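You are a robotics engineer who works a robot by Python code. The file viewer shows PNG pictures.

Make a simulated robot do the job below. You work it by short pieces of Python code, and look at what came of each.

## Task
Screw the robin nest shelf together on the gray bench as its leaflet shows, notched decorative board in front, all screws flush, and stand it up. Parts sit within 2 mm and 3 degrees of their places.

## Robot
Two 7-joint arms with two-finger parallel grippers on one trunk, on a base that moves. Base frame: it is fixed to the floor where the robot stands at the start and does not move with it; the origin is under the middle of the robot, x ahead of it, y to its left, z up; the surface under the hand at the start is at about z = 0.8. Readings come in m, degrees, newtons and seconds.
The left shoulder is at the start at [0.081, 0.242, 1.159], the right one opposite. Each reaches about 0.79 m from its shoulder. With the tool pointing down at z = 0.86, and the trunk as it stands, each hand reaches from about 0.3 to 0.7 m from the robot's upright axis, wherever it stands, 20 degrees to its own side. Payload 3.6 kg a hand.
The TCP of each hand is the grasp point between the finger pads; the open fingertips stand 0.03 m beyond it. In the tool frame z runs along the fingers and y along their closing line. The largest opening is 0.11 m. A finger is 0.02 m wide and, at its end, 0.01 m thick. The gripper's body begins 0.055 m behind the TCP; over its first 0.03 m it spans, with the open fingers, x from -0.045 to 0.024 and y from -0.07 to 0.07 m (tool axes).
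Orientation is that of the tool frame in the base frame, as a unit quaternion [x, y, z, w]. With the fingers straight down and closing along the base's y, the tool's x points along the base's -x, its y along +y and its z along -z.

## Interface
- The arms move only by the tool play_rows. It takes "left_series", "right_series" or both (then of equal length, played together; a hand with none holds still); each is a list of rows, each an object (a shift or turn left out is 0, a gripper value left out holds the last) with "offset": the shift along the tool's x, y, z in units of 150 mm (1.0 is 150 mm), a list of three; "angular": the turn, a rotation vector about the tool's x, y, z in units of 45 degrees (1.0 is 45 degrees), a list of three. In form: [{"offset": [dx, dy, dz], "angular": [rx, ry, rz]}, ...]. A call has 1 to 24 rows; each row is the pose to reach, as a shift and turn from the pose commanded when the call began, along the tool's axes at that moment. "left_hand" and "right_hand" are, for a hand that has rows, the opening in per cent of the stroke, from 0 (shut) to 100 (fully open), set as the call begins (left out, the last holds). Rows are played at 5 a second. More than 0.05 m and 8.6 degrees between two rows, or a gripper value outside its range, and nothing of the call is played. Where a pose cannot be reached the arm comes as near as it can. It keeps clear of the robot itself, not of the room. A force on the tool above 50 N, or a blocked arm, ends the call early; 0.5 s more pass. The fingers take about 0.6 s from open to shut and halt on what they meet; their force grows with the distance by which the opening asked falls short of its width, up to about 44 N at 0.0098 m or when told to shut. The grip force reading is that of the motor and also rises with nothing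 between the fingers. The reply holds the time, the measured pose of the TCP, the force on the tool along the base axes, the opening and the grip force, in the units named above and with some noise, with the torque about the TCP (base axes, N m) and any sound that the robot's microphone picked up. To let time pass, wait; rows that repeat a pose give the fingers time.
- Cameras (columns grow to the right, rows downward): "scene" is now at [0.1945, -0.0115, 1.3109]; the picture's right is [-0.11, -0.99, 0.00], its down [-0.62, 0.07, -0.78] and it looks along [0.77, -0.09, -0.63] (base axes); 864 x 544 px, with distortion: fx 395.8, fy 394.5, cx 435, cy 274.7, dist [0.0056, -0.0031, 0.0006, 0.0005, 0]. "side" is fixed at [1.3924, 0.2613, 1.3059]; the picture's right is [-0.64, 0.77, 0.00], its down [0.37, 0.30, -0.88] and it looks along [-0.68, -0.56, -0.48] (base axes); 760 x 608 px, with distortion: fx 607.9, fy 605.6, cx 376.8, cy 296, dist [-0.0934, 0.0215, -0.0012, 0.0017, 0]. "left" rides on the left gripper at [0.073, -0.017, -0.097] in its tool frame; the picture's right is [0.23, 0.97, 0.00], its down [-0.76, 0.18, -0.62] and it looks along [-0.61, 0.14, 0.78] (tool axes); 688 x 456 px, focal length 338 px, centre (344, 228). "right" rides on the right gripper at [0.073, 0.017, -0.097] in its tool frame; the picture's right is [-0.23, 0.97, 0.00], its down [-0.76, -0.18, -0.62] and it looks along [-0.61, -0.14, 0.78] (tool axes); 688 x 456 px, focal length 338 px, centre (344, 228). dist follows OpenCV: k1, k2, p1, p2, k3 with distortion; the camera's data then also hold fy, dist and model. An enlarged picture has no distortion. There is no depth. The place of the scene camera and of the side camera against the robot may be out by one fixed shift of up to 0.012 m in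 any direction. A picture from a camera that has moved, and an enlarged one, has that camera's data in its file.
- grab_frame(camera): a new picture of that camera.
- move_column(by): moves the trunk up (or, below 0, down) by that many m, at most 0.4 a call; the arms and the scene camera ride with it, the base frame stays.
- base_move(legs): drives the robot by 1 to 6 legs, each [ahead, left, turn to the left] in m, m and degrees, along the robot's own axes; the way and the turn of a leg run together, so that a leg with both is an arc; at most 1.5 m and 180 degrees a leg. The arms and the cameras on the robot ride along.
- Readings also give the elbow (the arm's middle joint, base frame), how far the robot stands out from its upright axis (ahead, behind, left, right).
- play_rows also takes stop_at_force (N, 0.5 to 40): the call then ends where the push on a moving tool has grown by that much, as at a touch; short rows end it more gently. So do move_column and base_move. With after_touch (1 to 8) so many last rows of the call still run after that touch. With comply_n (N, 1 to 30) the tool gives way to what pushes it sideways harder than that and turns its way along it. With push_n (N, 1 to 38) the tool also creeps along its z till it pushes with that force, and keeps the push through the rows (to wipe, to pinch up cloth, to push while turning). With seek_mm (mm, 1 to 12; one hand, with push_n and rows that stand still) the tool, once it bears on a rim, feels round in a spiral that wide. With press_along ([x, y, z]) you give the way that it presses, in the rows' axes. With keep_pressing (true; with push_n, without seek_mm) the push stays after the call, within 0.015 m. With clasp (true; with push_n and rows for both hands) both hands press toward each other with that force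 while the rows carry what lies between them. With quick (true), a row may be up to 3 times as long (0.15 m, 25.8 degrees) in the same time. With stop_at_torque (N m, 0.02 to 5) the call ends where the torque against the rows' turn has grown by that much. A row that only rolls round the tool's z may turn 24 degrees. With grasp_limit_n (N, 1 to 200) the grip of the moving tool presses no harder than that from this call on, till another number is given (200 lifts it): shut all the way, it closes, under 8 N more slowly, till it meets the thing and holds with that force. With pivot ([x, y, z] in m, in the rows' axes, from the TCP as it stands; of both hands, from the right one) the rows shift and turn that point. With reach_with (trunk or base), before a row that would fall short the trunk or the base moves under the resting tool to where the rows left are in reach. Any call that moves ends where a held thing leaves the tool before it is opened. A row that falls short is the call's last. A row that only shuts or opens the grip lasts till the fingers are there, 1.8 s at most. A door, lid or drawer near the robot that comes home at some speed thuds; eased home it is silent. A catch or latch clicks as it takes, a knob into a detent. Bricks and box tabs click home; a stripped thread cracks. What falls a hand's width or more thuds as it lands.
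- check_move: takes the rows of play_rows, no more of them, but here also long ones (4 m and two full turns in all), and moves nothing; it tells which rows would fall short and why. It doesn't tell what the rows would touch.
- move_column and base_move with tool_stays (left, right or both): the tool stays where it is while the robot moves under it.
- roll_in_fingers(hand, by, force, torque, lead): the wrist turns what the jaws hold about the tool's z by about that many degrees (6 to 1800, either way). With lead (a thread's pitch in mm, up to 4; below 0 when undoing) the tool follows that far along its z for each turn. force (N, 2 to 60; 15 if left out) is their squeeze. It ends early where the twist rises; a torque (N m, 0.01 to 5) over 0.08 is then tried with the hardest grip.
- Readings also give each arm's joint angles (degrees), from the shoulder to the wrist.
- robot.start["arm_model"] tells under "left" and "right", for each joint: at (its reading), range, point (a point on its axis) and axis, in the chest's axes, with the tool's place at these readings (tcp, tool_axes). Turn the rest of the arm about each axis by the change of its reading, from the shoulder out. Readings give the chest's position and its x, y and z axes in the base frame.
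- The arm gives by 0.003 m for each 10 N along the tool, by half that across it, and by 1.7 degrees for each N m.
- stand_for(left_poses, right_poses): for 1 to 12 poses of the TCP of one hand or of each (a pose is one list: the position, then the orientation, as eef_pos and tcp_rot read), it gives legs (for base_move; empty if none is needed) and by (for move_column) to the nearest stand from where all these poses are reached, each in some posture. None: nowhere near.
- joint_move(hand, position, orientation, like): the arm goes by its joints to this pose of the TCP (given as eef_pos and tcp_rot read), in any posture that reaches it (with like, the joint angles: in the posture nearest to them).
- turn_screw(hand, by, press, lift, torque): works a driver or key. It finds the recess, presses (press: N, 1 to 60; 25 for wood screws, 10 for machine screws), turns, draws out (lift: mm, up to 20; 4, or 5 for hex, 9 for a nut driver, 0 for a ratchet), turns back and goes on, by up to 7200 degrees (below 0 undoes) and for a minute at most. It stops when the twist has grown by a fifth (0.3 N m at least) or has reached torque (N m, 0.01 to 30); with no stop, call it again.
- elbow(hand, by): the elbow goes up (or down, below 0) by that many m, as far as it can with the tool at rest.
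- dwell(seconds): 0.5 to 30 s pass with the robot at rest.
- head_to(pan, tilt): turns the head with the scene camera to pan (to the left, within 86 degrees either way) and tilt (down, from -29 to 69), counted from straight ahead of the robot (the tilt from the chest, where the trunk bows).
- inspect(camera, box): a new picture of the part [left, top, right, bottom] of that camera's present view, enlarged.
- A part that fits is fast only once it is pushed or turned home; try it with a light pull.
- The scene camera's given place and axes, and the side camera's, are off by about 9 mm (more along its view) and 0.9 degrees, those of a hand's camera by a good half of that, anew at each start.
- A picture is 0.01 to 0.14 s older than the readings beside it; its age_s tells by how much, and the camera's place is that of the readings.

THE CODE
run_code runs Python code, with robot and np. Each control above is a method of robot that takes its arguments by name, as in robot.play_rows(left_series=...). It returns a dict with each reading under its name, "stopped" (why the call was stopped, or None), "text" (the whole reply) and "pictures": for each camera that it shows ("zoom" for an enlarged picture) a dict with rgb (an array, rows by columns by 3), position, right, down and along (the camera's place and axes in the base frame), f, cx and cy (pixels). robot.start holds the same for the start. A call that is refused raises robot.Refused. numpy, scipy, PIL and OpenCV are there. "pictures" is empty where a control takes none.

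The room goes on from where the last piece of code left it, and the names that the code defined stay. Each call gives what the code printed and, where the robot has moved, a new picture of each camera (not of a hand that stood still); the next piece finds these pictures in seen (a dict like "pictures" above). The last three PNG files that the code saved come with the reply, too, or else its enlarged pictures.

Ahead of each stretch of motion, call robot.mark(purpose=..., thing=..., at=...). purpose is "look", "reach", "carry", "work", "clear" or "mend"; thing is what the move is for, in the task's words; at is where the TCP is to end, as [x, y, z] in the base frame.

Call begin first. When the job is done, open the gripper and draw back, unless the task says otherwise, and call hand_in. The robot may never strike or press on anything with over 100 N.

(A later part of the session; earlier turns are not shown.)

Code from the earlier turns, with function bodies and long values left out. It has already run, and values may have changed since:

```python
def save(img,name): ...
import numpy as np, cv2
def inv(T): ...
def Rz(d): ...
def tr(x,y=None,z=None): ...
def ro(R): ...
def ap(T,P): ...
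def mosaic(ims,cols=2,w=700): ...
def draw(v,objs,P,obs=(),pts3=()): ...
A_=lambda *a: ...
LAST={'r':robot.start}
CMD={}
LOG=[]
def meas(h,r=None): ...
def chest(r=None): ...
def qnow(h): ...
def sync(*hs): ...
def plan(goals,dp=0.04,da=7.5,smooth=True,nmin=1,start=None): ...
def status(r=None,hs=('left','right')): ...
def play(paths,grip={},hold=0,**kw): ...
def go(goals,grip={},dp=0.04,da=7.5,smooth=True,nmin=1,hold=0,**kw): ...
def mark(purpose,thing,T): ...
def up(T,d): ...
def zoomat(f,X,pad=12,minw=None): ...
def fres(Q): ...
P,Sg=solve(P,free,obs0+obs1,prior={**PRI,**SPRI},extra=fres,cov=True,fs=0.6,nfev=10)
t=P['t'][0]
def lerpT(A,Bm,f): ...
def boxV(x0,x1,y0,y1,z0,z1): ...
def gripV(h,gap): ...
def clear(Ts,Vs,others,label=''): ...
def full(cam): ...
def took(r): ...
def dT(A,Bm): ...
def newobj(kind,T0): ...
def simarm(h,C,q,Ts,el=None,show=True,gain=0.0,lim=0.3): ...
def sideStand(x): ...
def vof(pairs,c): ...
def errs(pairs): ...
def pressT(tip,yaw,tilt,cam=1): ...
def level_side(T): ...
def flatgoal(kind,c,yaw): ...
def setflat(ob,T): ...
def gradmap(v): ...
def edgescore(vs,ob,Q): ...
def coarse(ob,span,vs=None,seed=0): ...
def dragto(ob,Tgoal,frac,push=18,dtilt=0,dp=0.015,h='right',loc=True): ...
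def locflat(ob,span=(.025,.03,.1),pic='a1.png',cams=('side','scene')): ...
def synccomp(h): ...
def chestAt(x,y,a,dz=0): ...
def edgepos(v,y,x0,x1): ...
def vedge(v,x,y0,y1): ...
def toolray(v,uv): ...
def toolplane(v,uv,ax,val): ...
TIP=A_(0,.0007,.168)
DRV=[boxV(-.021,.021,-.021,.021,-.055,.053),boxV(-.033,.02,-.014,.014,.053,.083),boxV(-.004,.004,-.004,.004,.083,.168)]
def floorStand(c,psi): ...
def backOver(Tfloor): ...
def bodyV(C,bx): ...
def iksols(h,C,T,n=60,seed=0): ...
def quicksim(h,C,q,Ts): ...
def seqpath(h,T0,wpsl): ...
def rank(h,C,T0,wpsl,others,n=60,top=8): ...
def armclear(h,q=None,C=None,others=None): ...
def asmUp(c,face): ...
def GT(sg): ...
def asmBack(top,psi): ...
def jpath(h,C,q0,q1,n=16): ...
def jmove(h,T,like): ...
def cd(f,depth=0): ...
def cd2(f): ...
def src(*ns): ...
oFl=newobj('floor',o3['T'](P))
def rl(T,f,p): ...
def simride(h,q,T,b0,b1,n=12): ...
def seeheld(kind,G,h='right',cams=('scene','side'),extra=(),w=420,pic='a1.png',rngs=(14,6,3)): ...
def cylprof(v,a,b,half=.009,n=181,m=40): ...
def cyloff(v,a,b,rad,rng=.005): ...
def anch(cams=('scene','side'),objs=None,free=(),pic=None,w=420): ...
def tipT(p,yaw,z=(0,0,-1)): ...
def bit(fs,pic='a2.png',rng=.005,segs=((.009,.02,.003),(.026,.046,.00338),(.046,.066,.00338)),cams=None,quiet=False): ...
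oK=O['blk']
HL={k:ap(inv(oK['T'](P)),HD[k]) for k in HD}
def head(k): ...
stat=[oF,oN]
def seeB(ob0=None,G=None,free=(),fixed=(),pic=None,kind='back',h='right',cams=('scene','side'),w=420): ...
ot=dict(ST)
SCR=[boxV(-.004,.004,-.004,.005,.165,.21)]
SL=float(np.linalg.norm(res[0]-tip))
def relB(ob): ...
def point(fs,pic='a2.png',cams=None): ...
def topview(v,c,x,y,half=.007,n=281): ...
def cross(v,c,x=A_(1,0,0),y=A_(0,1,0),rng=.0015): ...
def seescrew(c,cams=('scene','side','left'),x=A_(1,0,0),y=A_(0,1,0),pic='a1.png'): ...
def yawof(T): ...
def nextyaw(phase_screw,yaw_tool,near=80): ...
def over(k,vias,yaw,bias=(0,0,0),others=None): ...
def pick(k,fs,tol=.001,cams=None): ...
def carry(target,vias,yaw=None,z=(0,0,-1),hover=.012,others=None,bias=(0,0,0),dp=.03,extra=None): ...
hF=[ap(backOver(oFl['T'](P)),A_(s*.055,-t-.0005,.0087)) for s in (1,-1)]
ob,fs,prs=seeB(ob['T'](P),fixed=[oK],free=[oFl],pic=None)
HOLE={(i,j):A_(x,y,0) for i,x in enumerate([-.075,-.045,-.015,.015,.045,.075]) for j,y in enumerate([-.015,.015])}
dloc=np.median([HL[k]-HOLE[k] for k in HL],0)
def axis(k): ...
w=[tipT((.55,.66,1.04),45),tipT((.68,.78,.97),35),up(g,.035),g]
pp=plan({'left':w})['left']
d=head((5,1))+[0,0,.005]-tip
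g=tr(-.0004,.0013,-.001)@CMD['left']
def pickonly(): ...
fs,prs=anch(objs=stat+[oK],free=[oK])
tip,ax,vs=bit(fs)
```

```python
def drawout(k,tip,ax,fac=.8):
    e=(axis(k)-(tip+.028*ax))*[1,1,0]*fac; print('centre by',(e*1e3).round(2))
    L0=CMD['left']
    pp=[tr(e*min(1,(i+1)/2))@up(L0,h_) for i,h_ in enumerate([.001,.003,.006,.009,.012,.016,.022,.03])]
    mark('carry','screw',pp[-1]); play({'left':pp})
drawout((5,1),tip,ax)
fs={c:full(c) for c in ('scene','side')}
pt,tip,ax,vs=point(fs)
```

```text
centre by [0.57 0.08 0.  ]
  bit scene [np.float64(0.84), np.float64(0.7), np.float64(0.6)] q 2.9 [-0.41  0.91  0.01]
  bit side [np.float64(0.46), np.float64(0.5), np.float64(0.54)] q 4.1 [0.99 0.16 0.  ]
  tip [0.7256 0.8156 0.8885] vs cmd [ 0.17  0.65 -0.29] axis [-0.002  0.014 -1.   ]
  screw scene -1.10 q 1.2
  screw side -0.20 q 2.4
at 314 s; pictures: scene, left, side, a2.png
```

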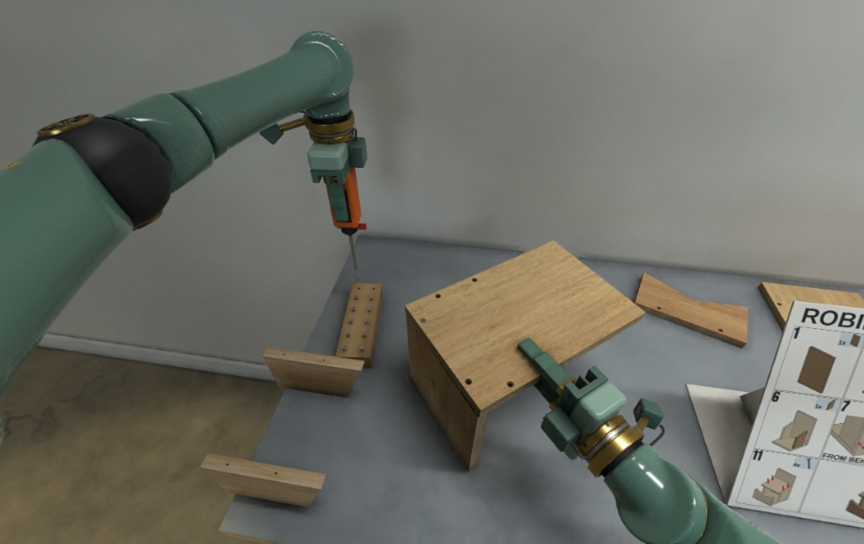

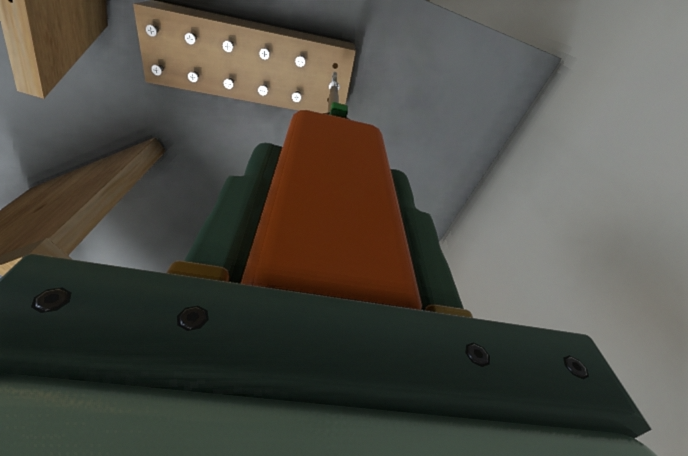

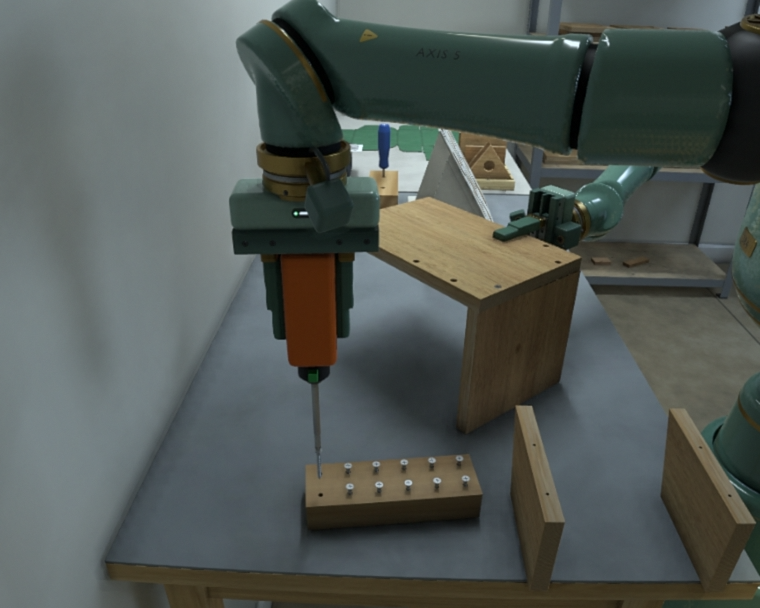

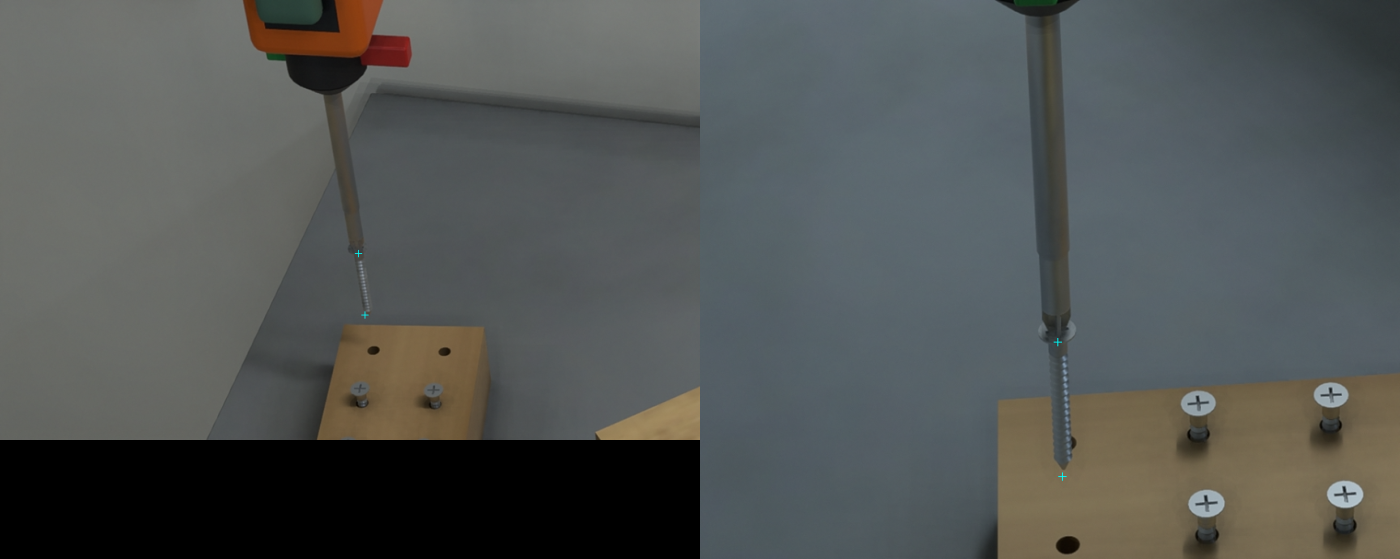

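```python
def ease(pp,T0=None,fr=(.55,.85,.97,1.0)):
    a=pp[-2] if len(pp)>1 else T0
    return list(pp[:-1])+[lerpT(a,pp[-1],f) for f in fr]
def carry(target,vias,yaw=None,z=(0,0,-1),hover=.012,others=None,bias=(0,0,0),dp=.03,rise=.04):
    L0=CMD['left']; yaw=yawof(L0) if yaw is None else yaw; y0=yawof(L0); z=np.array(z,float)
    g=tipT(np.array(target)+np.array(bias)-(SL+hover)*z,yaw,z)
    n=len(vias)
    w=[up(L0,rise)]+[tipT(p,y0+(yaw-y0)*(i+1)/n,(z*(i+1)+A_(0,0,-1)*(n-i-1))) for i,p in enumerate(vias)]+[g]
    pl=plan({'left':w},dp=dp)['left']; pl=[lerpT(L0,pl[0],.4)]+ease(pl)
    if others: clear(pl,SCR,others,'screw');clear(pl,gripV('left',.042)+DRV,others)
    return pl
pl=carry(hF[0],[(.65,.76,1.04),(.55,.66,1.07),(.47,.585,1.065)],yaw=90,hover=.007,others=ot)
q,o_=simarm('left',chest(),qnow('left'),pl)
mark('carry','screw',pl[-1]);play({'left':pl});status()
ob,fs,prs=seeB(ob['T'](P),fixed=[oK],free=[oFl],pic=None)
relB(ob)
hF=[ap(backOver(oFl['T'](P)),A_(s*.055,-t-.0005,.0087)) for s in (1,-1)]
pt,tip,ax,vs=point(fs); print('point-hole',((pt-hF[0])*1e3).round(2))
```

```text
clear screw 21 {'bench': '60@0', 'wall': '205@0', 'leaflet': '374@20', 'blk': '16@0', 'dblk': '637@20', 'back': '0@20'}
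clear  21 {'bench': '102@0', 'wall': '148@0', 'leaflet': '362@20', 'blk': '58@0', 'dblk': '645@20', 'back': '42@20'}
L err 0.000 end [116, 34, -95, 113, 145, -109, 38] min [85, 34, -95, 50, 116, -133, -23] max [119, 48, -74, 113, 151, -109, 38] elbow [0.44 0.86 1.38] wrist [0.46 0.58 1.39]
 L p=[0.4574 0.5769 1.2004] z=[-0.001 -0.004 -1.   ] x=[ 0.001  1.    -0.004] F=[-1.2 -0.4 -2.9] M=[ 0.03 -0.03  0.01] gap=0.0417 gf=44.1 q=[110, 35, -88, 114, 145, -116, 43] err=[0.6 1.7 0.5] mm 0.23 deg
 R p=[0.4998 0.4913 0.9832] z=[ 0.759  0.651 -0.001] x=[ 0.651 -0.759  0.003] F=[-0.2  1.3 -3. ] M=[0.3  0.13 0.08] gap=0.0173 gf=44.3 q=[41, 29, -80, 98, -78, -20, 42] err=[0.8 0.7 1.2] mm 0.57 deg
sc:384/0.15 sc:234/0.37 sc:575/0.19 sc:573/0.13 sc:460/0.11 si:463/0.22 si:436/0.27 si:289/0.15 si:501/0.23 si:412/0.20
  shot61_scene [ 0.8  0.5 -0.6  0.4 -0.9  0.4] +- [0.1 0.1 0.1 0.2 0.2 0.2]
  back_25 [-0.66  0.73 -0.21  1.07  0.9   3.43] +- [0.04 0.05 0.04 0.27 0.32 0.25]
  floor_13 [-1.56  0.78  0.05  0.44  1.94 -7.31] +- [0.03 0.04 0.08 0.54 0.43 0.28]
back vs floor (x,y,u) at holes [[0.33, -0.28, 1.51], [0.35, -0.44, -0.29]] rot [ 0.09 -0.94  0.08] | vs TBs dp [-1.55  0.29 -0.14] mm, dr [-0.07 -0.09  0.5 ] deg
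  bit scene [np.float64(0.02), np.float64(-0.14), np.float64(-0.3)] q 4.0 [-0.01  1.   -0.  ]
  bit side [np.float64(-0.66), np.float64(-0.64), np.float64(-0.6)] q 4.0 [ 0.96 -0.28 -0.  ]
  tip [0.4572 0.5763 1.0324] vs cmd [-0.29  1.16  0.55] axis [-0.001  0.003 -1.   ]
  screw scene -0.30 q 2.5
  screw side -0.06 q 2.1
point-hole [1.   0.92 7.45]
at 319 s; pictures: scene, left, side, a2.png
```

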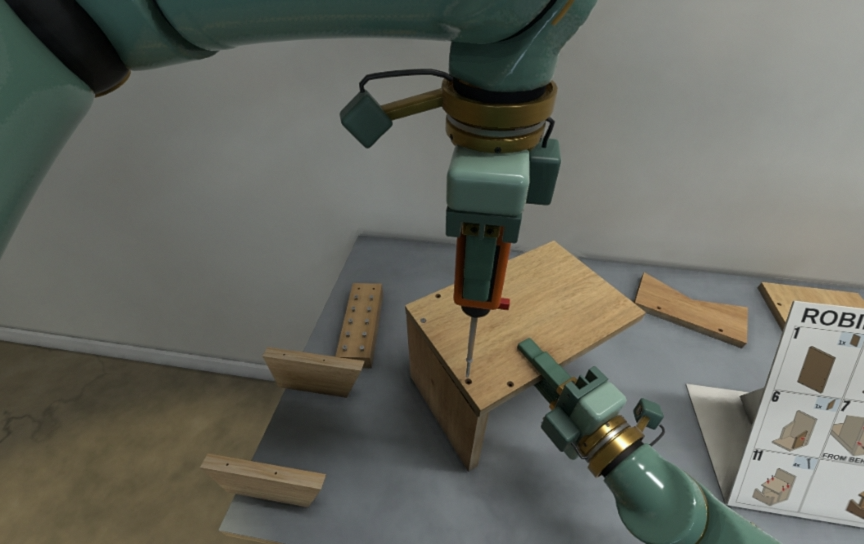

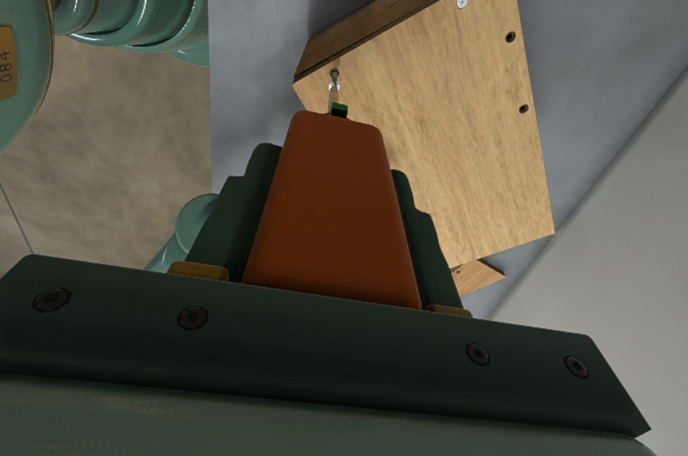

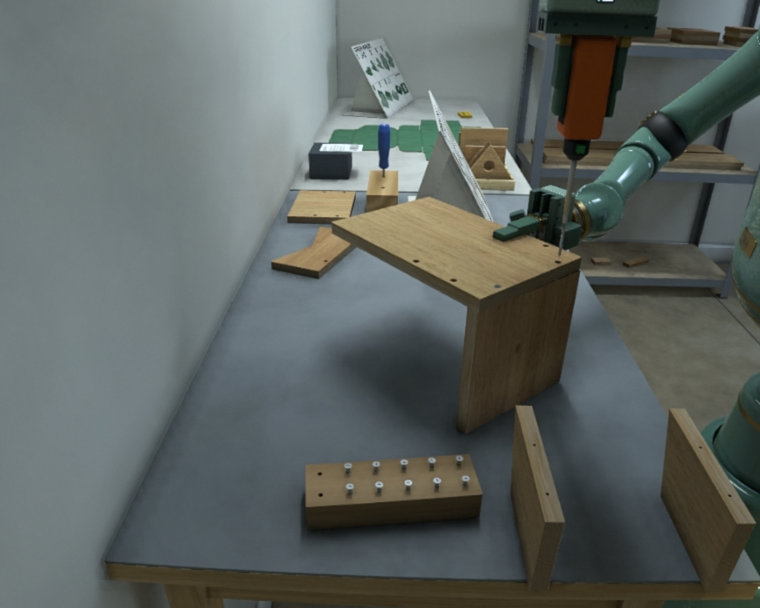

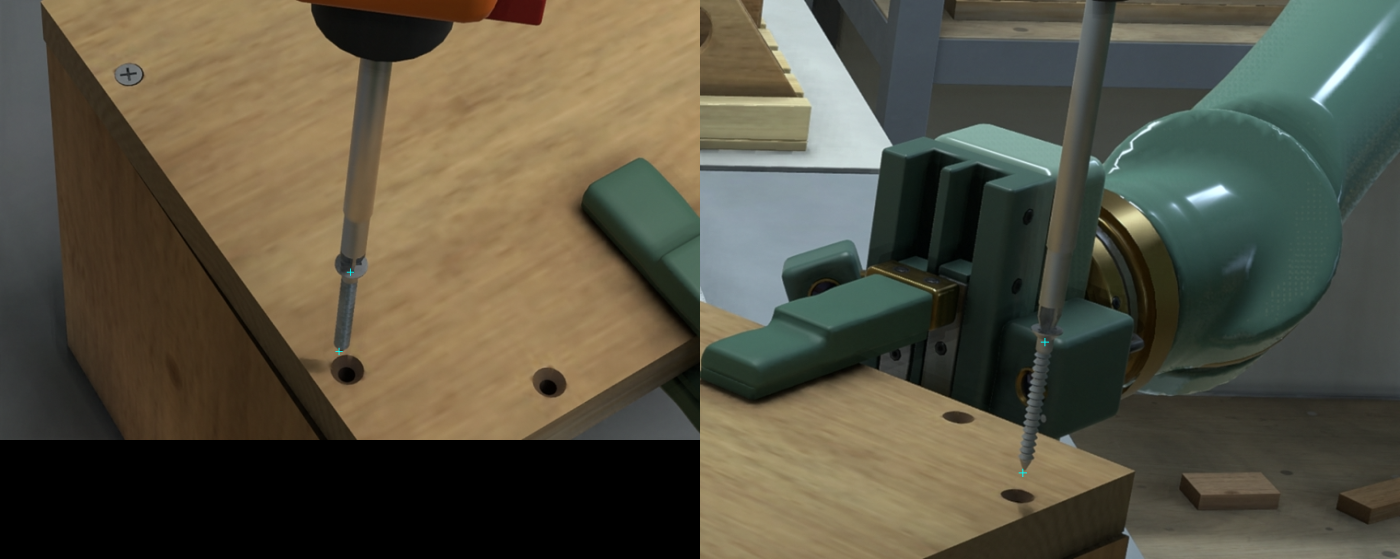

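```python
def about(p,deg): return tr(p)@ro(Rz(deg))@tr(-np.array(p))
gR=about(hF[1],-.8)@CMD['right']
mark('work','back board',gR)
play({'right':[lerpT(CMD['right'],gR,f) for f in (.4,.8,1,1)]});status(hs=['right'])
ob,fs,prs=seeB(ob['T'](P),fixed=[oK],free=[oFl],pic=None)
relB(ob)
hF=[ap(backOver(oFl['T'](P)),A_(s*.055,-t-.0005,.0087)) for s in (1,-1)]
pt,tip,ax,vs=point(fs); print('point-hole',((pt-hF[0])*1e3).round(2))
```

```text
R p=[0.498  0.4898 0.9832] z=[ 0.768  0.641 -0.   ] x=[ 0.641 -0.768  0.005] F=[-0.6 -1.6 -0.8] M=[0.32 0.14 0.09] gap=0.0173 gf=44.1 q=[41, 29, -80, 98, -75, -21, 38] err=[ 1.2 -1.5  1.2] mm 0.46 deg
sc:384/0.15 sc:234/0.35 sc:575/0.19 sc:569/0.13 sc:463/0.09 si:462/0.23 si:437/0.27 si:286/0.14 si:504/0.24 si:424/0.18
  shot69_scene [ 0.8  0.5 -0.7  0.5 -0.9  0.4] +- [0.1 0.1 0.1 0.2 0.2 0.2]
  back_26 [ -1.91  -1.02   0.08  -0.5   -0.19 -15.72] +- [0.04 0.05 0.04 0.27 0.33 0.25]
  floor_13 [ -1.84   1.07   0.06   0.05   1.65 -22.8 ] +- [0.03 0.04 0.08 0.54 0.42 0.28]
back vs floor (x,y,u) at holes [[0.31, -0.29, 1.5], [0.32, -0.44, -0.27]] rot [ 0.09 -0.92  0.08] | vs TBs dp [-1.74  0.71 -0.13] mm, dr [-0.1 -0.1 -0.4] deg
  bit scene [np.float64(0.06), np.float64(-0.12), np.float64(-0.26)] q 4.0 [-0.01  1.   -0.  ]
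  bit side [np.float64(-0.62), np.float64(-0.56), np.float64(-0.56)] q 4.2 [ 0.96 -0.28 -0.  ]
  tip [0.457  0.5761 1.0325] vs cmd [-0.41  0.96  0.65] axis [-0.001  0.003 -1.   ]
  screw scene -0.30 q 2.5
  screw side -0.04 q 2.2
point-hole [ 1.71 -0.27  7.54]
at 320 s; pictures: scene, side, a2.png
```

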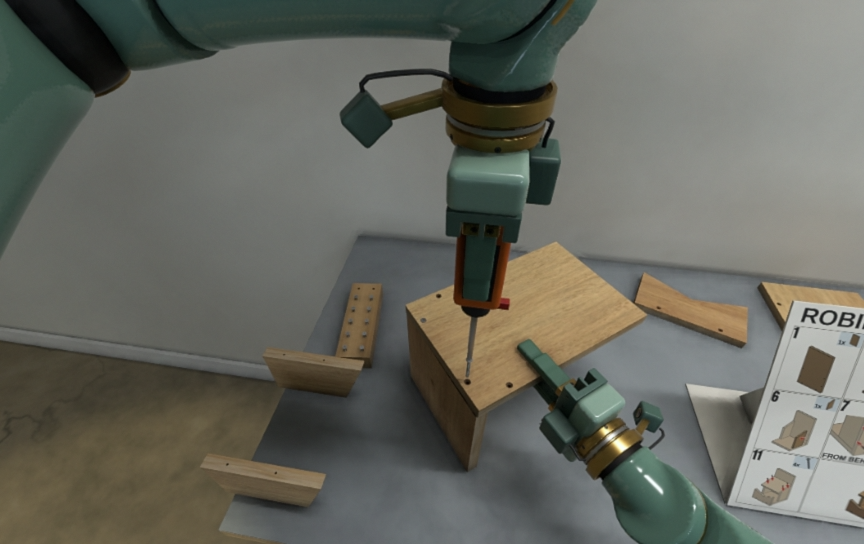

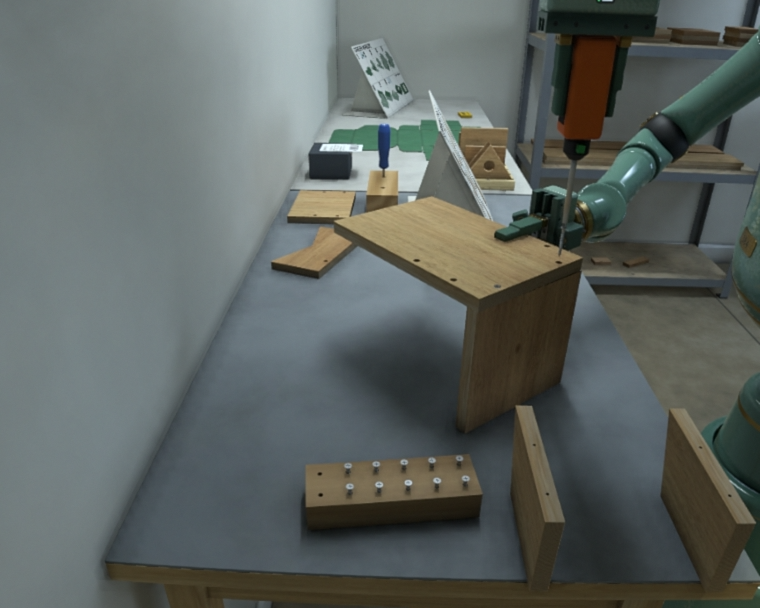

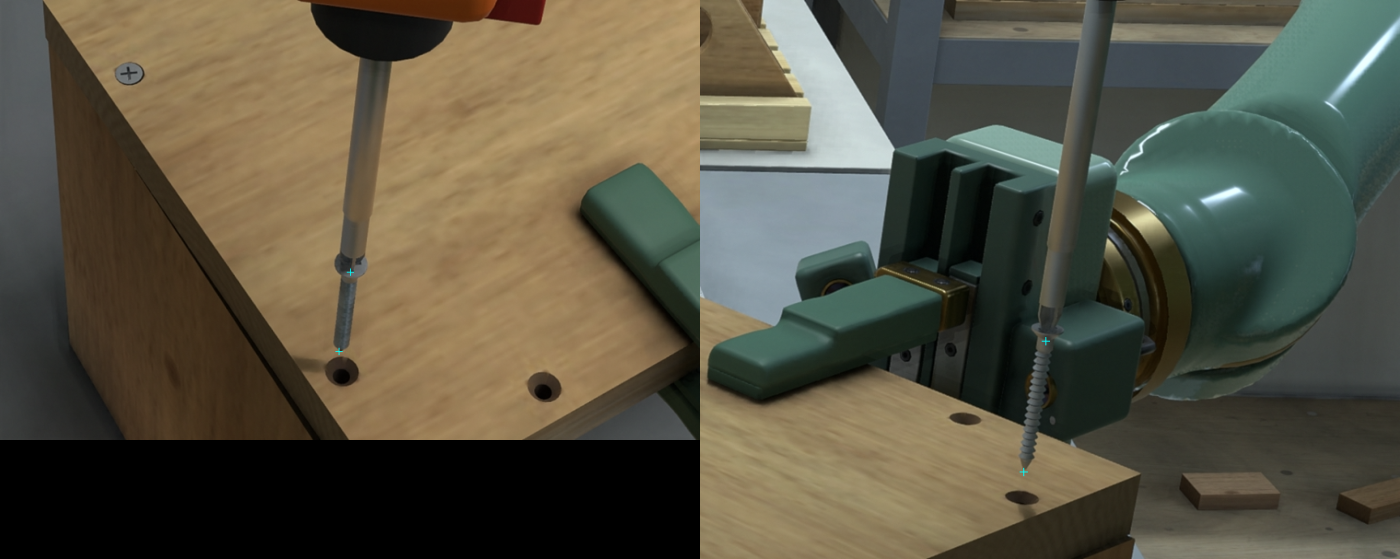

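```python
r=took(robot.dwell(seconds=8)); status(hs=['right'])
ob,fs,prs=seeB(ob['T'](P),fixed=[oK],free=[oFl],pic=None)
relB(ob)
res=seescrew(ap(ob['T'](P),A_(-.055,-t,.0088)),cams=('scene','side'),pic=None)
cs=[ap(ob['T'](P),A_(s*.0925,0,0)) for s in (1,-1)]
zz=[zoomat(fs[c],np.array([p+[0,0,.015],p-[0,0,.015]]),pad=4) for c in fs for p in cs]
save(mosaic([z['rgb'] for z in zz],2,700),'a1.png')
for l in LOG[-14:]:
    if 'right_mean force' in l: print(l['time_s'],l['right_mean force'],l['right_moment'])
```

```text
> left_mean force: [-0.02, -0.02, -3.12]
  > right_mean force: [-0.63, 0.15, -1.8]
 R p=[0.4981 0.4902 0.9831] z=[ 0.767  0.642 -0.001] x=[ 0.642 -0.767  0.003] F=[-0.2  0.1 -1.9] M=[0.22 0.25 0.11] gap=0.0173 gf=44.3 q=[41, 29, -80, 98, -75, -21, 38] err=[ 1.4 -1.1  1.1] mm 0.55 deg
sc:384/0.16 sc:235/0.38 sc:577/0.19 sc:569/0.14 sc:463/0.09 si:461/0.20 si:435/0.27 si:285/0.15 si:509/0.23 si:422/0.20
  shot58_scene [ 0.8  0.5 -0.6  0.4 -0.9  0.5] +- [0.1 0.1 0.1 0.2 0.2 0.2]
  back_27 [ 0.06  0.65 -0.11  0.78  0.55  1.42] +- [0.04 0.05 0.04 0.27 0.32 0.25]
  floor_13 [ -1.92   1.74   0.1    1.16   2.12 -21.3 ] +- [0.03 0.04 0.07 0.53 0.41 0.28]
back vs floor (x,y,u) at holes [[0.37, -0.28, 1.49], [0.38, -0.4, -0.27]] rot [ 0.1  -0.92  0.06] | vs TBs dp [-1.84  1.24 -0.11] mm, dr [-0.05 -0.07 -0.32] deg
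  scene score 14.8 phase 18.2 off 0.20 0.10
  side score 15.8 phase 17.3 off 0.20 0.00
266.8 [0.06, 0.23, -1.86] [0.31, 0.28, -0.03]
312.4 [-0.37, 0.04, -2.03] [0.36, -0.03, 0.13]
327.7 [-0.63, 0.15, -1.8] [0.33, -0.02, 0.11]
at 328 s; pictures: scene, side, a1.png
```

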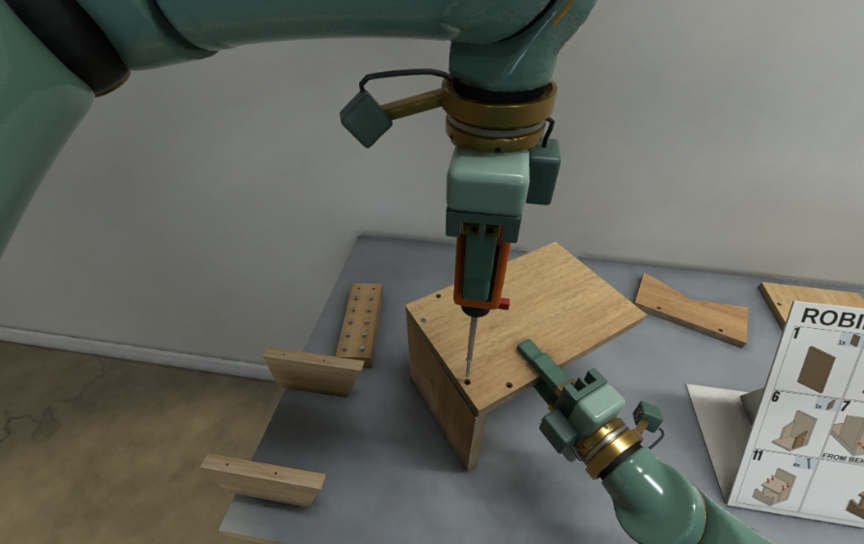

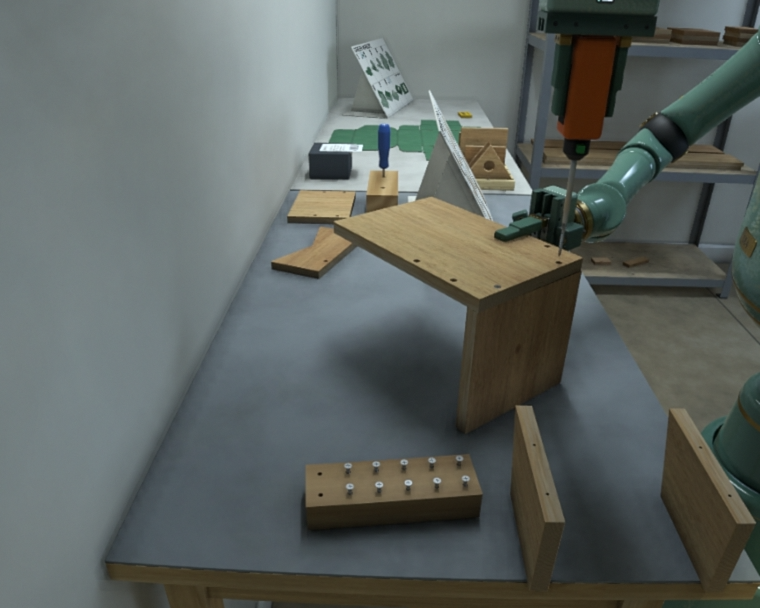

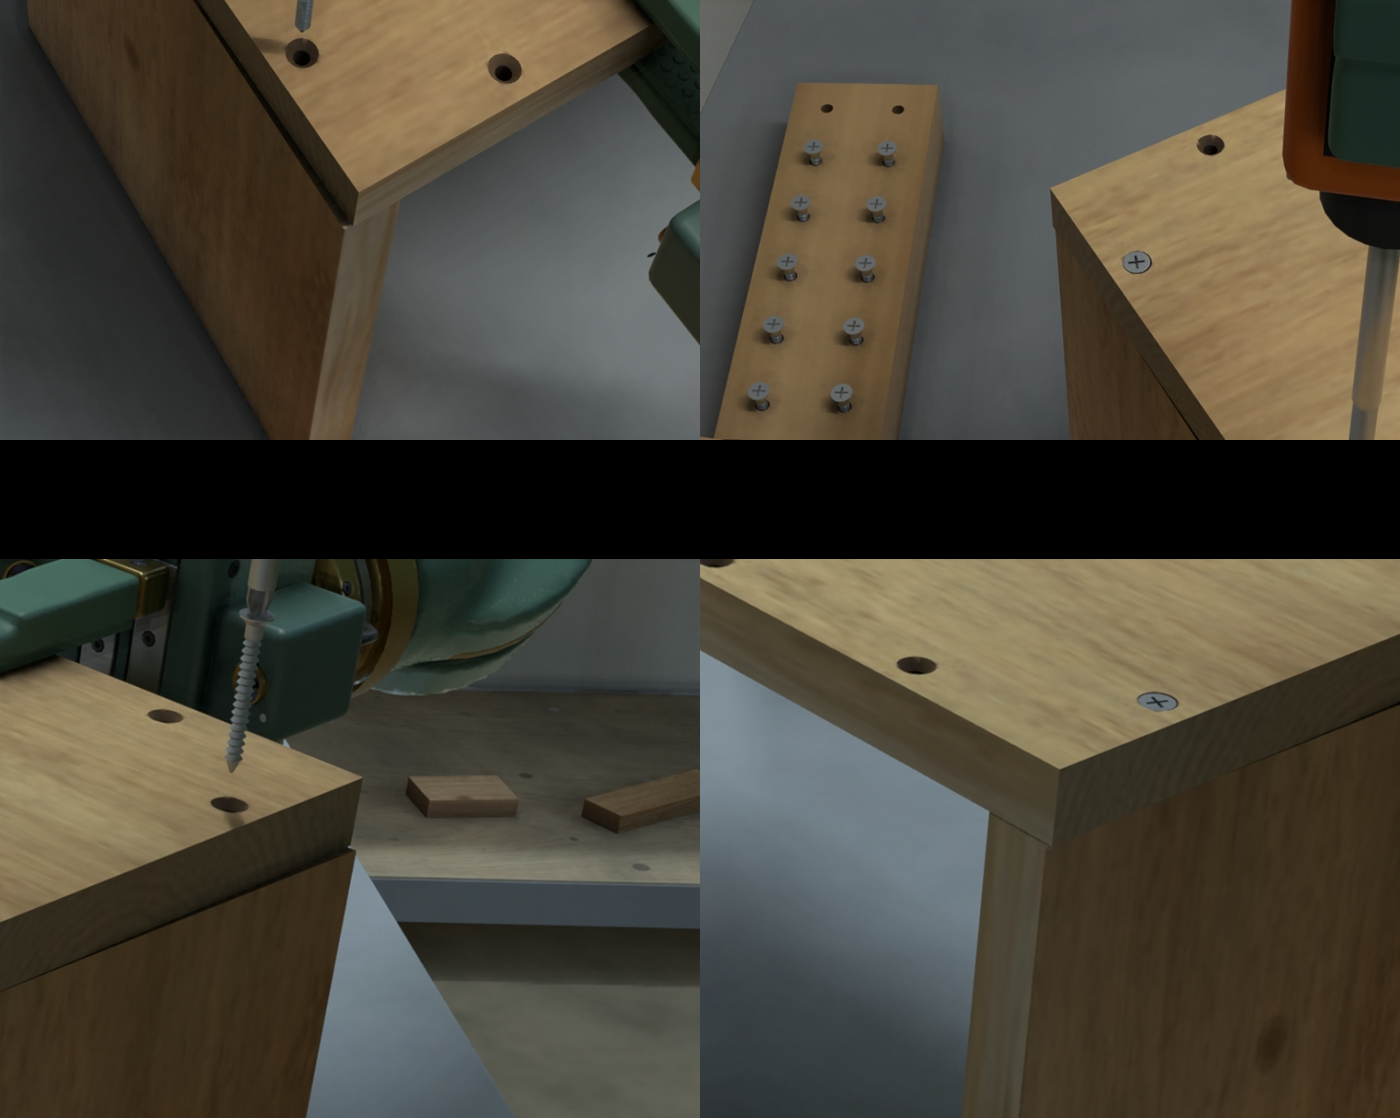

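```python
hF=[ap(backOver(oFl['T'](P)),A_(s*.055,-t-.0005,.0087)) for s in (1,-1)]
hB=ap(ob['T'](P),A_(.055,-t,.0088))
pt,tip,ax,vs=point(fs,pic=None); print('point-pilot',((pt-hF[0])*1e3).round(2),'point-hole',((pt-hB)*1e3).round(2))
aim=hB*.7+hF[0]*.3
d=(aim-(tip+SL*ax)*.5-pt*.5)*[1,1,0]-(ap(CMD['left'],TIP)-ap(meas('left'),TIP))*[1,1,0]*.3; print(d*1e3)
g=tr(d)@up(CMD['left'],-.004)
mark('mend','screw',up(g,-.022))
play({'left':[lerpT(CMD['left'],g,.6),g,g]})
fs={c:full(c) for c in ('scene','side')}
pt,tip,ax,vs=point(fs); print('point-aim',((pt-aim)*1e3).round(2)); status(hs=['left'])
```

```text
bit scene [np.float64(0.04), np.float64(-0.12), np.float64(-0.26)] q 4.0 [-0.01  1.   -0.  ]
  bit side [np.float64(-0.62), np.float64(-0.56), np.float64(-0.52)] q 4.1 [ 0.96 -0.28 -0.  ]
  tip [0.4572 0.5763 1.0325] vs cmd [-0.24  1.17  0.65] axis [-0.002  0.002 -1.   ]
  screw scene -0.30 q 2.6
  screw side -0.06 q 2.3
point-pilot [ 1.84 -0.55  7.52] point-hole [1.16 0.91 7.73]
[-1.144   0.0614  0.    ]
  bit scene [np.float64(0.32), np.float64(0.18), np.float64(0.04)] q 3.8 [-0.01  1.   -0.  ]
  bit side [np.float64(0.36), np.float64(0.4), np.float64(0.44)] q 4.3 [ 0.96 -0.28 -0.  ]
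  tip [0.4568 0.576  1.0299] vs cmd [0.51 0.78 2.05] axis [-0.002  0.002 -1.   ]
  screw scene -0.30 q 2.4
  screw side -0.04 q 2.2
point-aim [0.96 0.12 5.07]
 L p=[0.4559 0.5762 1.1979] z=[-0.001 -0.004 -1.   ] x=[ 0.001  1.    -0.004] F=[ 0.3  1.2 -2.3] M=[0.01 0.02 0.02] gap=0.0417 gf=43.3 q=[110, 34, -88, 114, 144, -116, 43] err=[0.3 1.  2. ] mm 0.23 deg
at 329 s; pictures: scene, left, side, a2.png
```

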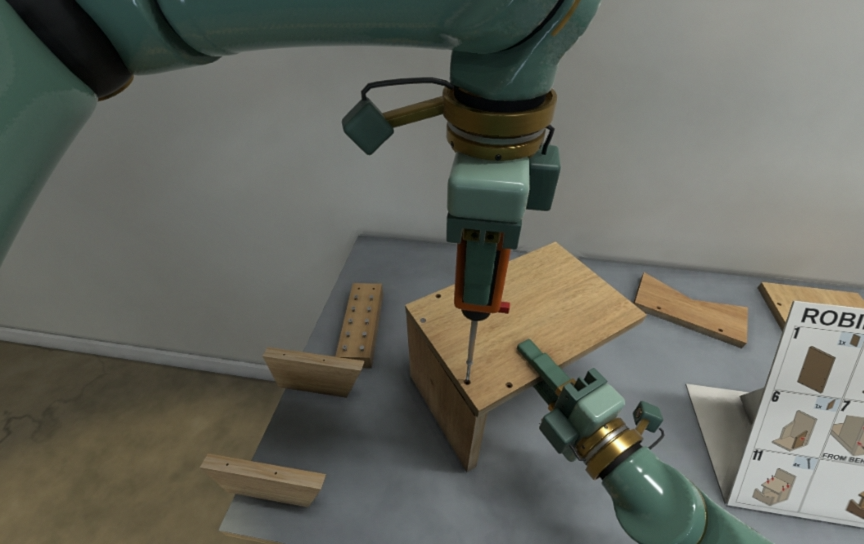

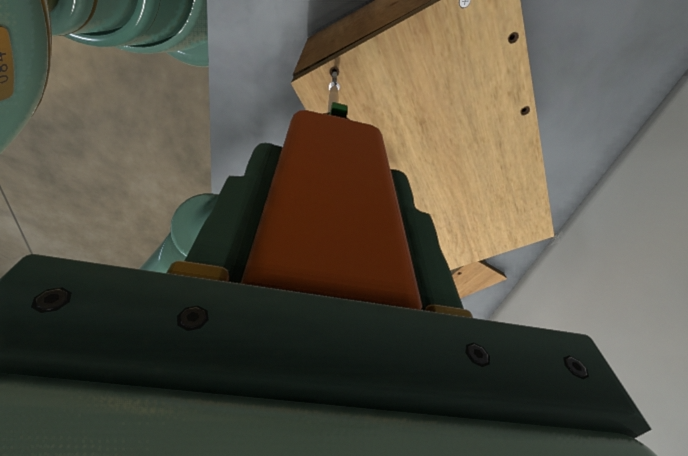

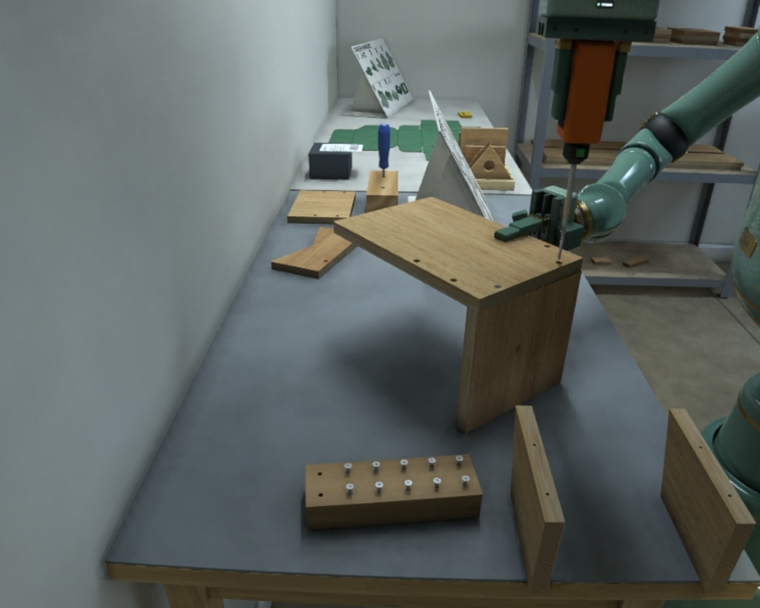

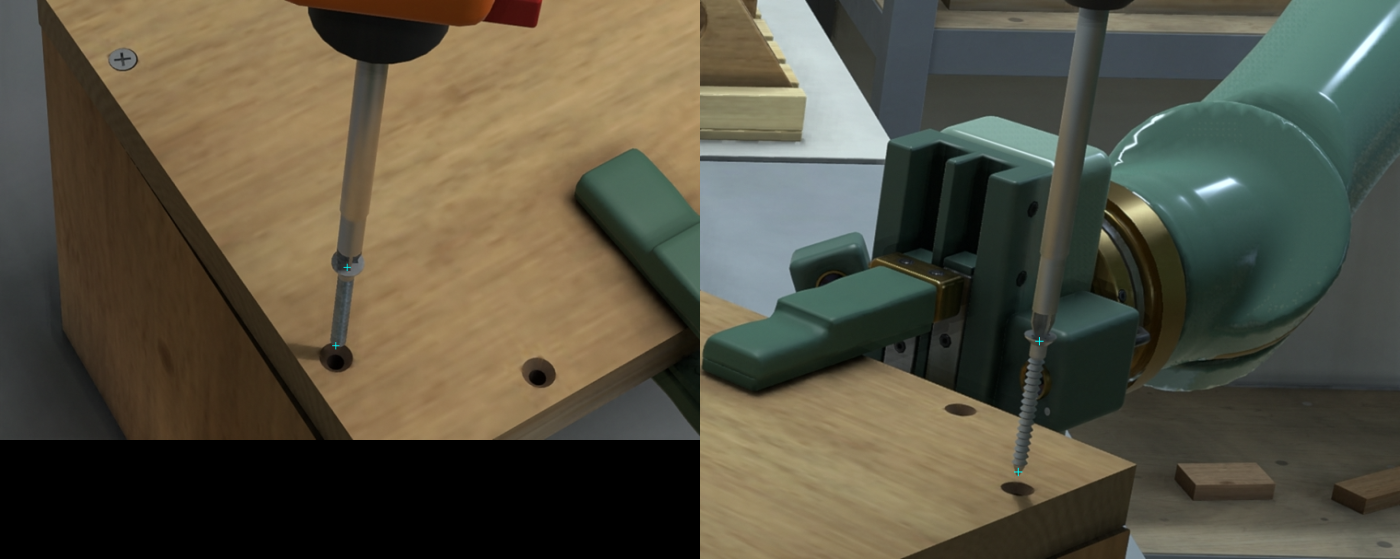

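```python
L0=CMD['left']; e=A_(-.0009,.0002,0)
pp=[tr(e*min(1,(i+1)/2))@up(L0,-h_) for i,h_ in enumerate([.001,.002,.004,.006,.008,.010,.012,.014,.016,.018,.019,.020,.021,.022,.023,.024,.025,.026])]
r=play({'left':pp},stop_at_force=4); status()
ob,fs,prs=seeB(ob['T'](P),fixed=[oK],free=[oFl],pic=None)
relB(ob)
tip,ax,vs=bit(fs); print('point depth below top',(ap(ob['T'](P),A_(.055,-t,.0088))-tip-SL*ax)*1e3)
```

```text
STOPPED: stopped in row 16 (left hand): the force on the tool changed by as much as was asked; the commanded pose now lies on the row's line, as far along as the tool got
  > stopped in row 16 (left hand): the force on the tool changed by as much as was asked; the commanded pose now lies on the row's line, as far along as the tool got
 L p=[0.4559 0.575  1.1753] z=[-0.001 -0.004 -1.   ] x=[ 0.001  1.    -0.004] F=[ 0.6 -0.1 -1. ] M=[-0.03 -0.01  0.  ] gap=0.0417 gf=43.7 q=[107, 35, -89, 115, 140, -114, 43] err=[0. 0. 0.] mm 0.00 deg
 R p=[0.498  0.4899 0.983 ] z=[ 0.769  0.64  -0.   ] x=[ 0.64  -0.769  0.   ] F=[ 0.8  0.4 -3.8] M=[ 0.09  0.02 -0.21] gap=0.0173 gf=43.7 q=[41, 29, -80, 98, -75, -21, 38] err=[ 1.2 -1.4  1. ] mm 0.76 deg
sc:384/0.15 sc:234/0.37 sc:575/0.18 sc:571/0.14 sc:460/0.09 si:465/0.21 si:436/0.26 si:288/0.15 si:505/0.24 si:425/0.19
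  shot58_scene [ 0.8  0.6 -0.6  0.5 -0.9  0.5] +- [0.1 0.1 0.1 0.2 0.2 0.2]
  back_28 [-0.04 -0.58 -0.35  1.96  1.57 -3.05] +- [0.04 0.05 0.04 0.27 0.32 0.25]
  floor_13 [ -1.86   1.53   0.06   2.71   3.84 -24.5 ] +- [0.03 0.04 0.07 0.54 0.41 0.28]
back vs floor (x,y,u) at holes [[0.3, -0.29, 1.5], [0.31, -0.44, -0.28]] rot [ 0.09 -0.93  0.08] | vs TBs dp [-1.55  0.95 -0.1 ] mm, dr [ 0.06  0.02 -0.5 ] deg
  bit scene [np.float64(0.28), np.float64(0.12), np.float64(-0.02)] q 4.2 [-0.01  1.   -0.  ]
  bit side [np.float64(-0.5), np.float64(-0.44), np.float64(-0.4)] q 2.8 [ 0.96 -0.28 -0.  ]
  tip [0.4559 0.5747 1.0073] vs cmd [-0.45  0.34 -0.  ] axis [-0.002  0.002 -1.   ]
point depth below top [ 0.4948  0.9561 17.4464]
at 332 s; pictures: scene, left, side, a2.png
```

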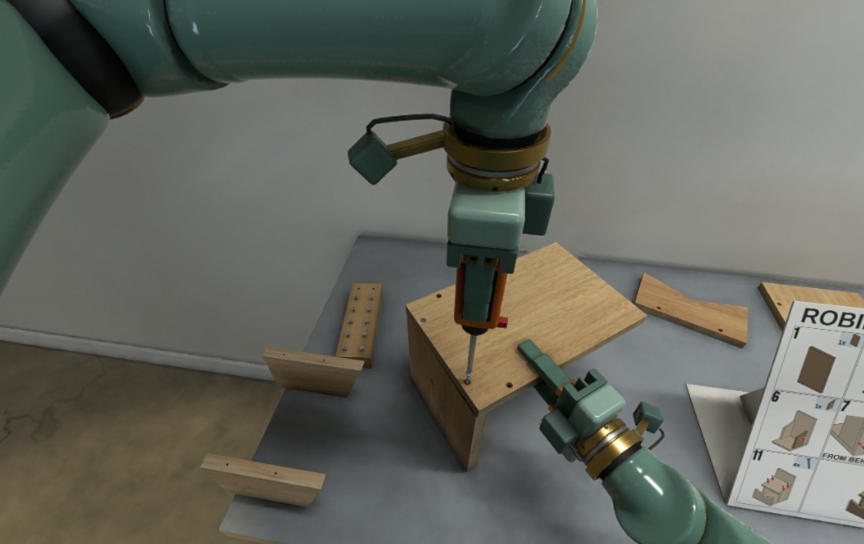

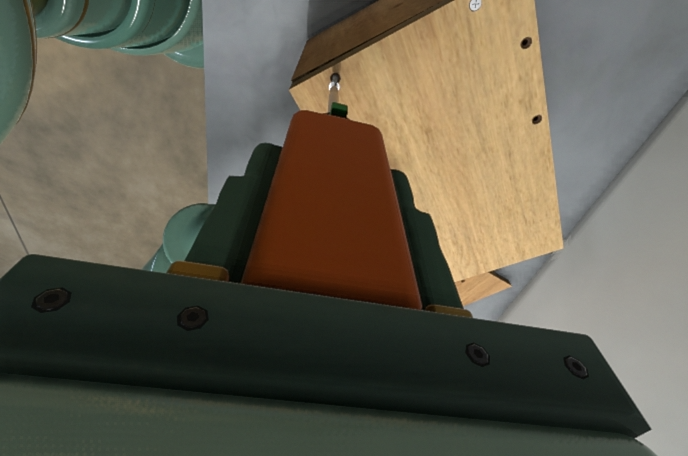

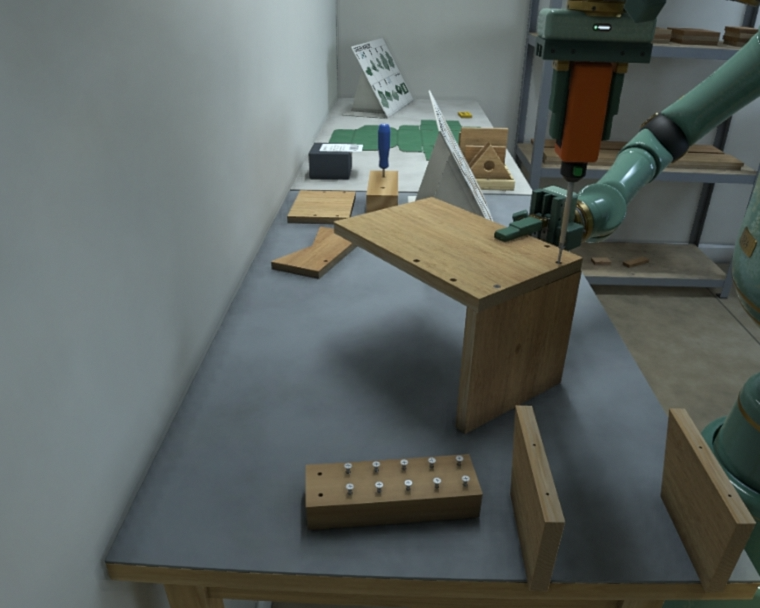

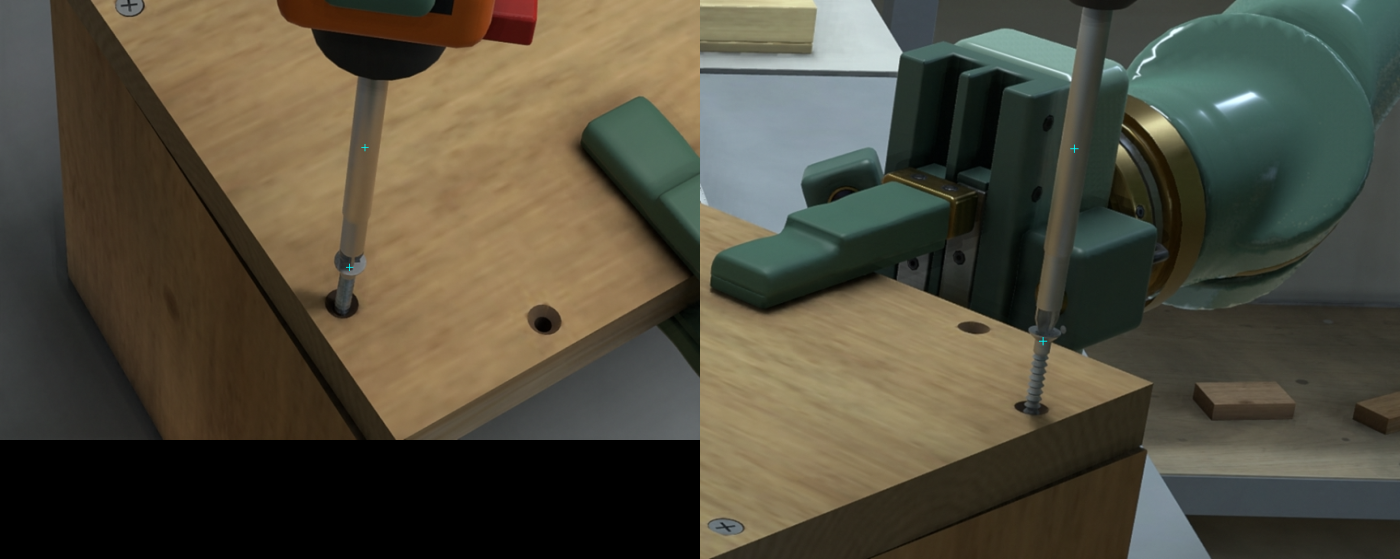

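```python
L0=CMD['left']; e=A_(.0004,.0007,0)
pp=[tr(e*min(1,(i+1)/2))@up(L0,h_) for i,h_ in enumerate([.001,.003,.006,.009,.012,.015,.018,.022,.028])]
mark('mend','floor board',pp[-1]); play({'left':pp}); status()
ob,fs,prs=seeB(ob['T'](P),fixed=[oK],free=[oFl],pic=None)
relB(ob)
pt,tip,ax,vs=point(fs)
for V in DRV: print(V.min(0),V.max(0))
TL=meas('left')
zz=[zoomat(fs[c],ap(TL,boxV(-.04,.04,-.03,.03,0,.1))) for c in fs]
save(mosaic([draw(z,[],P,pts3=ap(TL,np.array([[x,y,z_] for x in (-.022,.022) for y in (-.021,.021) for z_ in (.03,.075)]))) for z in zz],2,760),'a1.png')
```

```text
L p=[0.4557 0.5774 1.204 ] z=[-0.001 -0.004 -1.   ] x=[ 0.001  1.    -0.004] F=[-0.  -0.9 -3. ] M=[ 0.01 -0.02  0.01] gap=0.0417 gf=44.8 q=[111, 34, -89, 114, 146, -116, 43] err=[-0.6  1.7  0.7] mm 0.00 deg
 R p=[0.498  0.4899 0.983 ] z=[ 0.769  0.64  -0.   ] x=[ 0.64  -0.769  0.   ] F=[ 0.2  0.4 -4.4] M=[ 0.03  0.06 -0.09] gap=0.0173 gf=44.5 q=[41, 29, -80, 98, -74, -21, 38] err=[ 1.2 -1.4  1. ] mm 0.76 deg
sc:384/0.15 sc:233/0.36 sc:574/0.18 sc:565/0.14 sc:465/0.09 si:465/0.22 si:439/0.26 si:287/0.15 si:504/0.23 si:421/0.19
  shot59_scene [ 0.8  0.5 -0.6  0.5 -0.9  0.4] +- [0.1 0.1 0.1 0.2 0.2 0.2]
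  back_29 [-0.11  0.12  0.04 -0.31  0.55 -0.67] +- [0.04 0.05 0.04 0.27 0.32 0.25]
  floor_13 [ -1.88   1.59   0.1    1.97   4.05 -24.55] +- [0.03 0.04 0.07 0.54 0.42 0.28]
back vs floor (x,y,u) at holes [[0.3, -0.31, 1.41], [0.31, -0.46, -0.3]] rot [ 0.06 -0.89  0.08] | vs TBs dp [-1.59  1.13 -0.05] mm, dr [ 0.04  0.05 -0.53] deg
  bit scene [np.float64(-0.42), np.float64(-0.56), np.float64(-0.7)] q 4.2 [-0.02  1.   -0.  ]
  bit side [np.float64(-0.86), np.float64(-0.8), np.float64(-0.76)] q 4.0 [ 0.96 -0.28 -0.  ]
  tip [0.4552 0.5764 1.036 ] vs cmd [-1.6   1.33  0.7 ] axis [-0.002  0.002 -1.   ]
  screw scene -0.30 q 2.5
  screw side -0.06 q 2.1
[-0.021 -0.021 -0.055] [0.021 0.021 0.053]
[-0.033 -0.014  0.053] [0.02  0.014 0.083]
[-0.004 -0.004  0.083] [0.004 0.004 0.168]
at 334 s; pictures: scene, left, side, a2.png, a1.png
```

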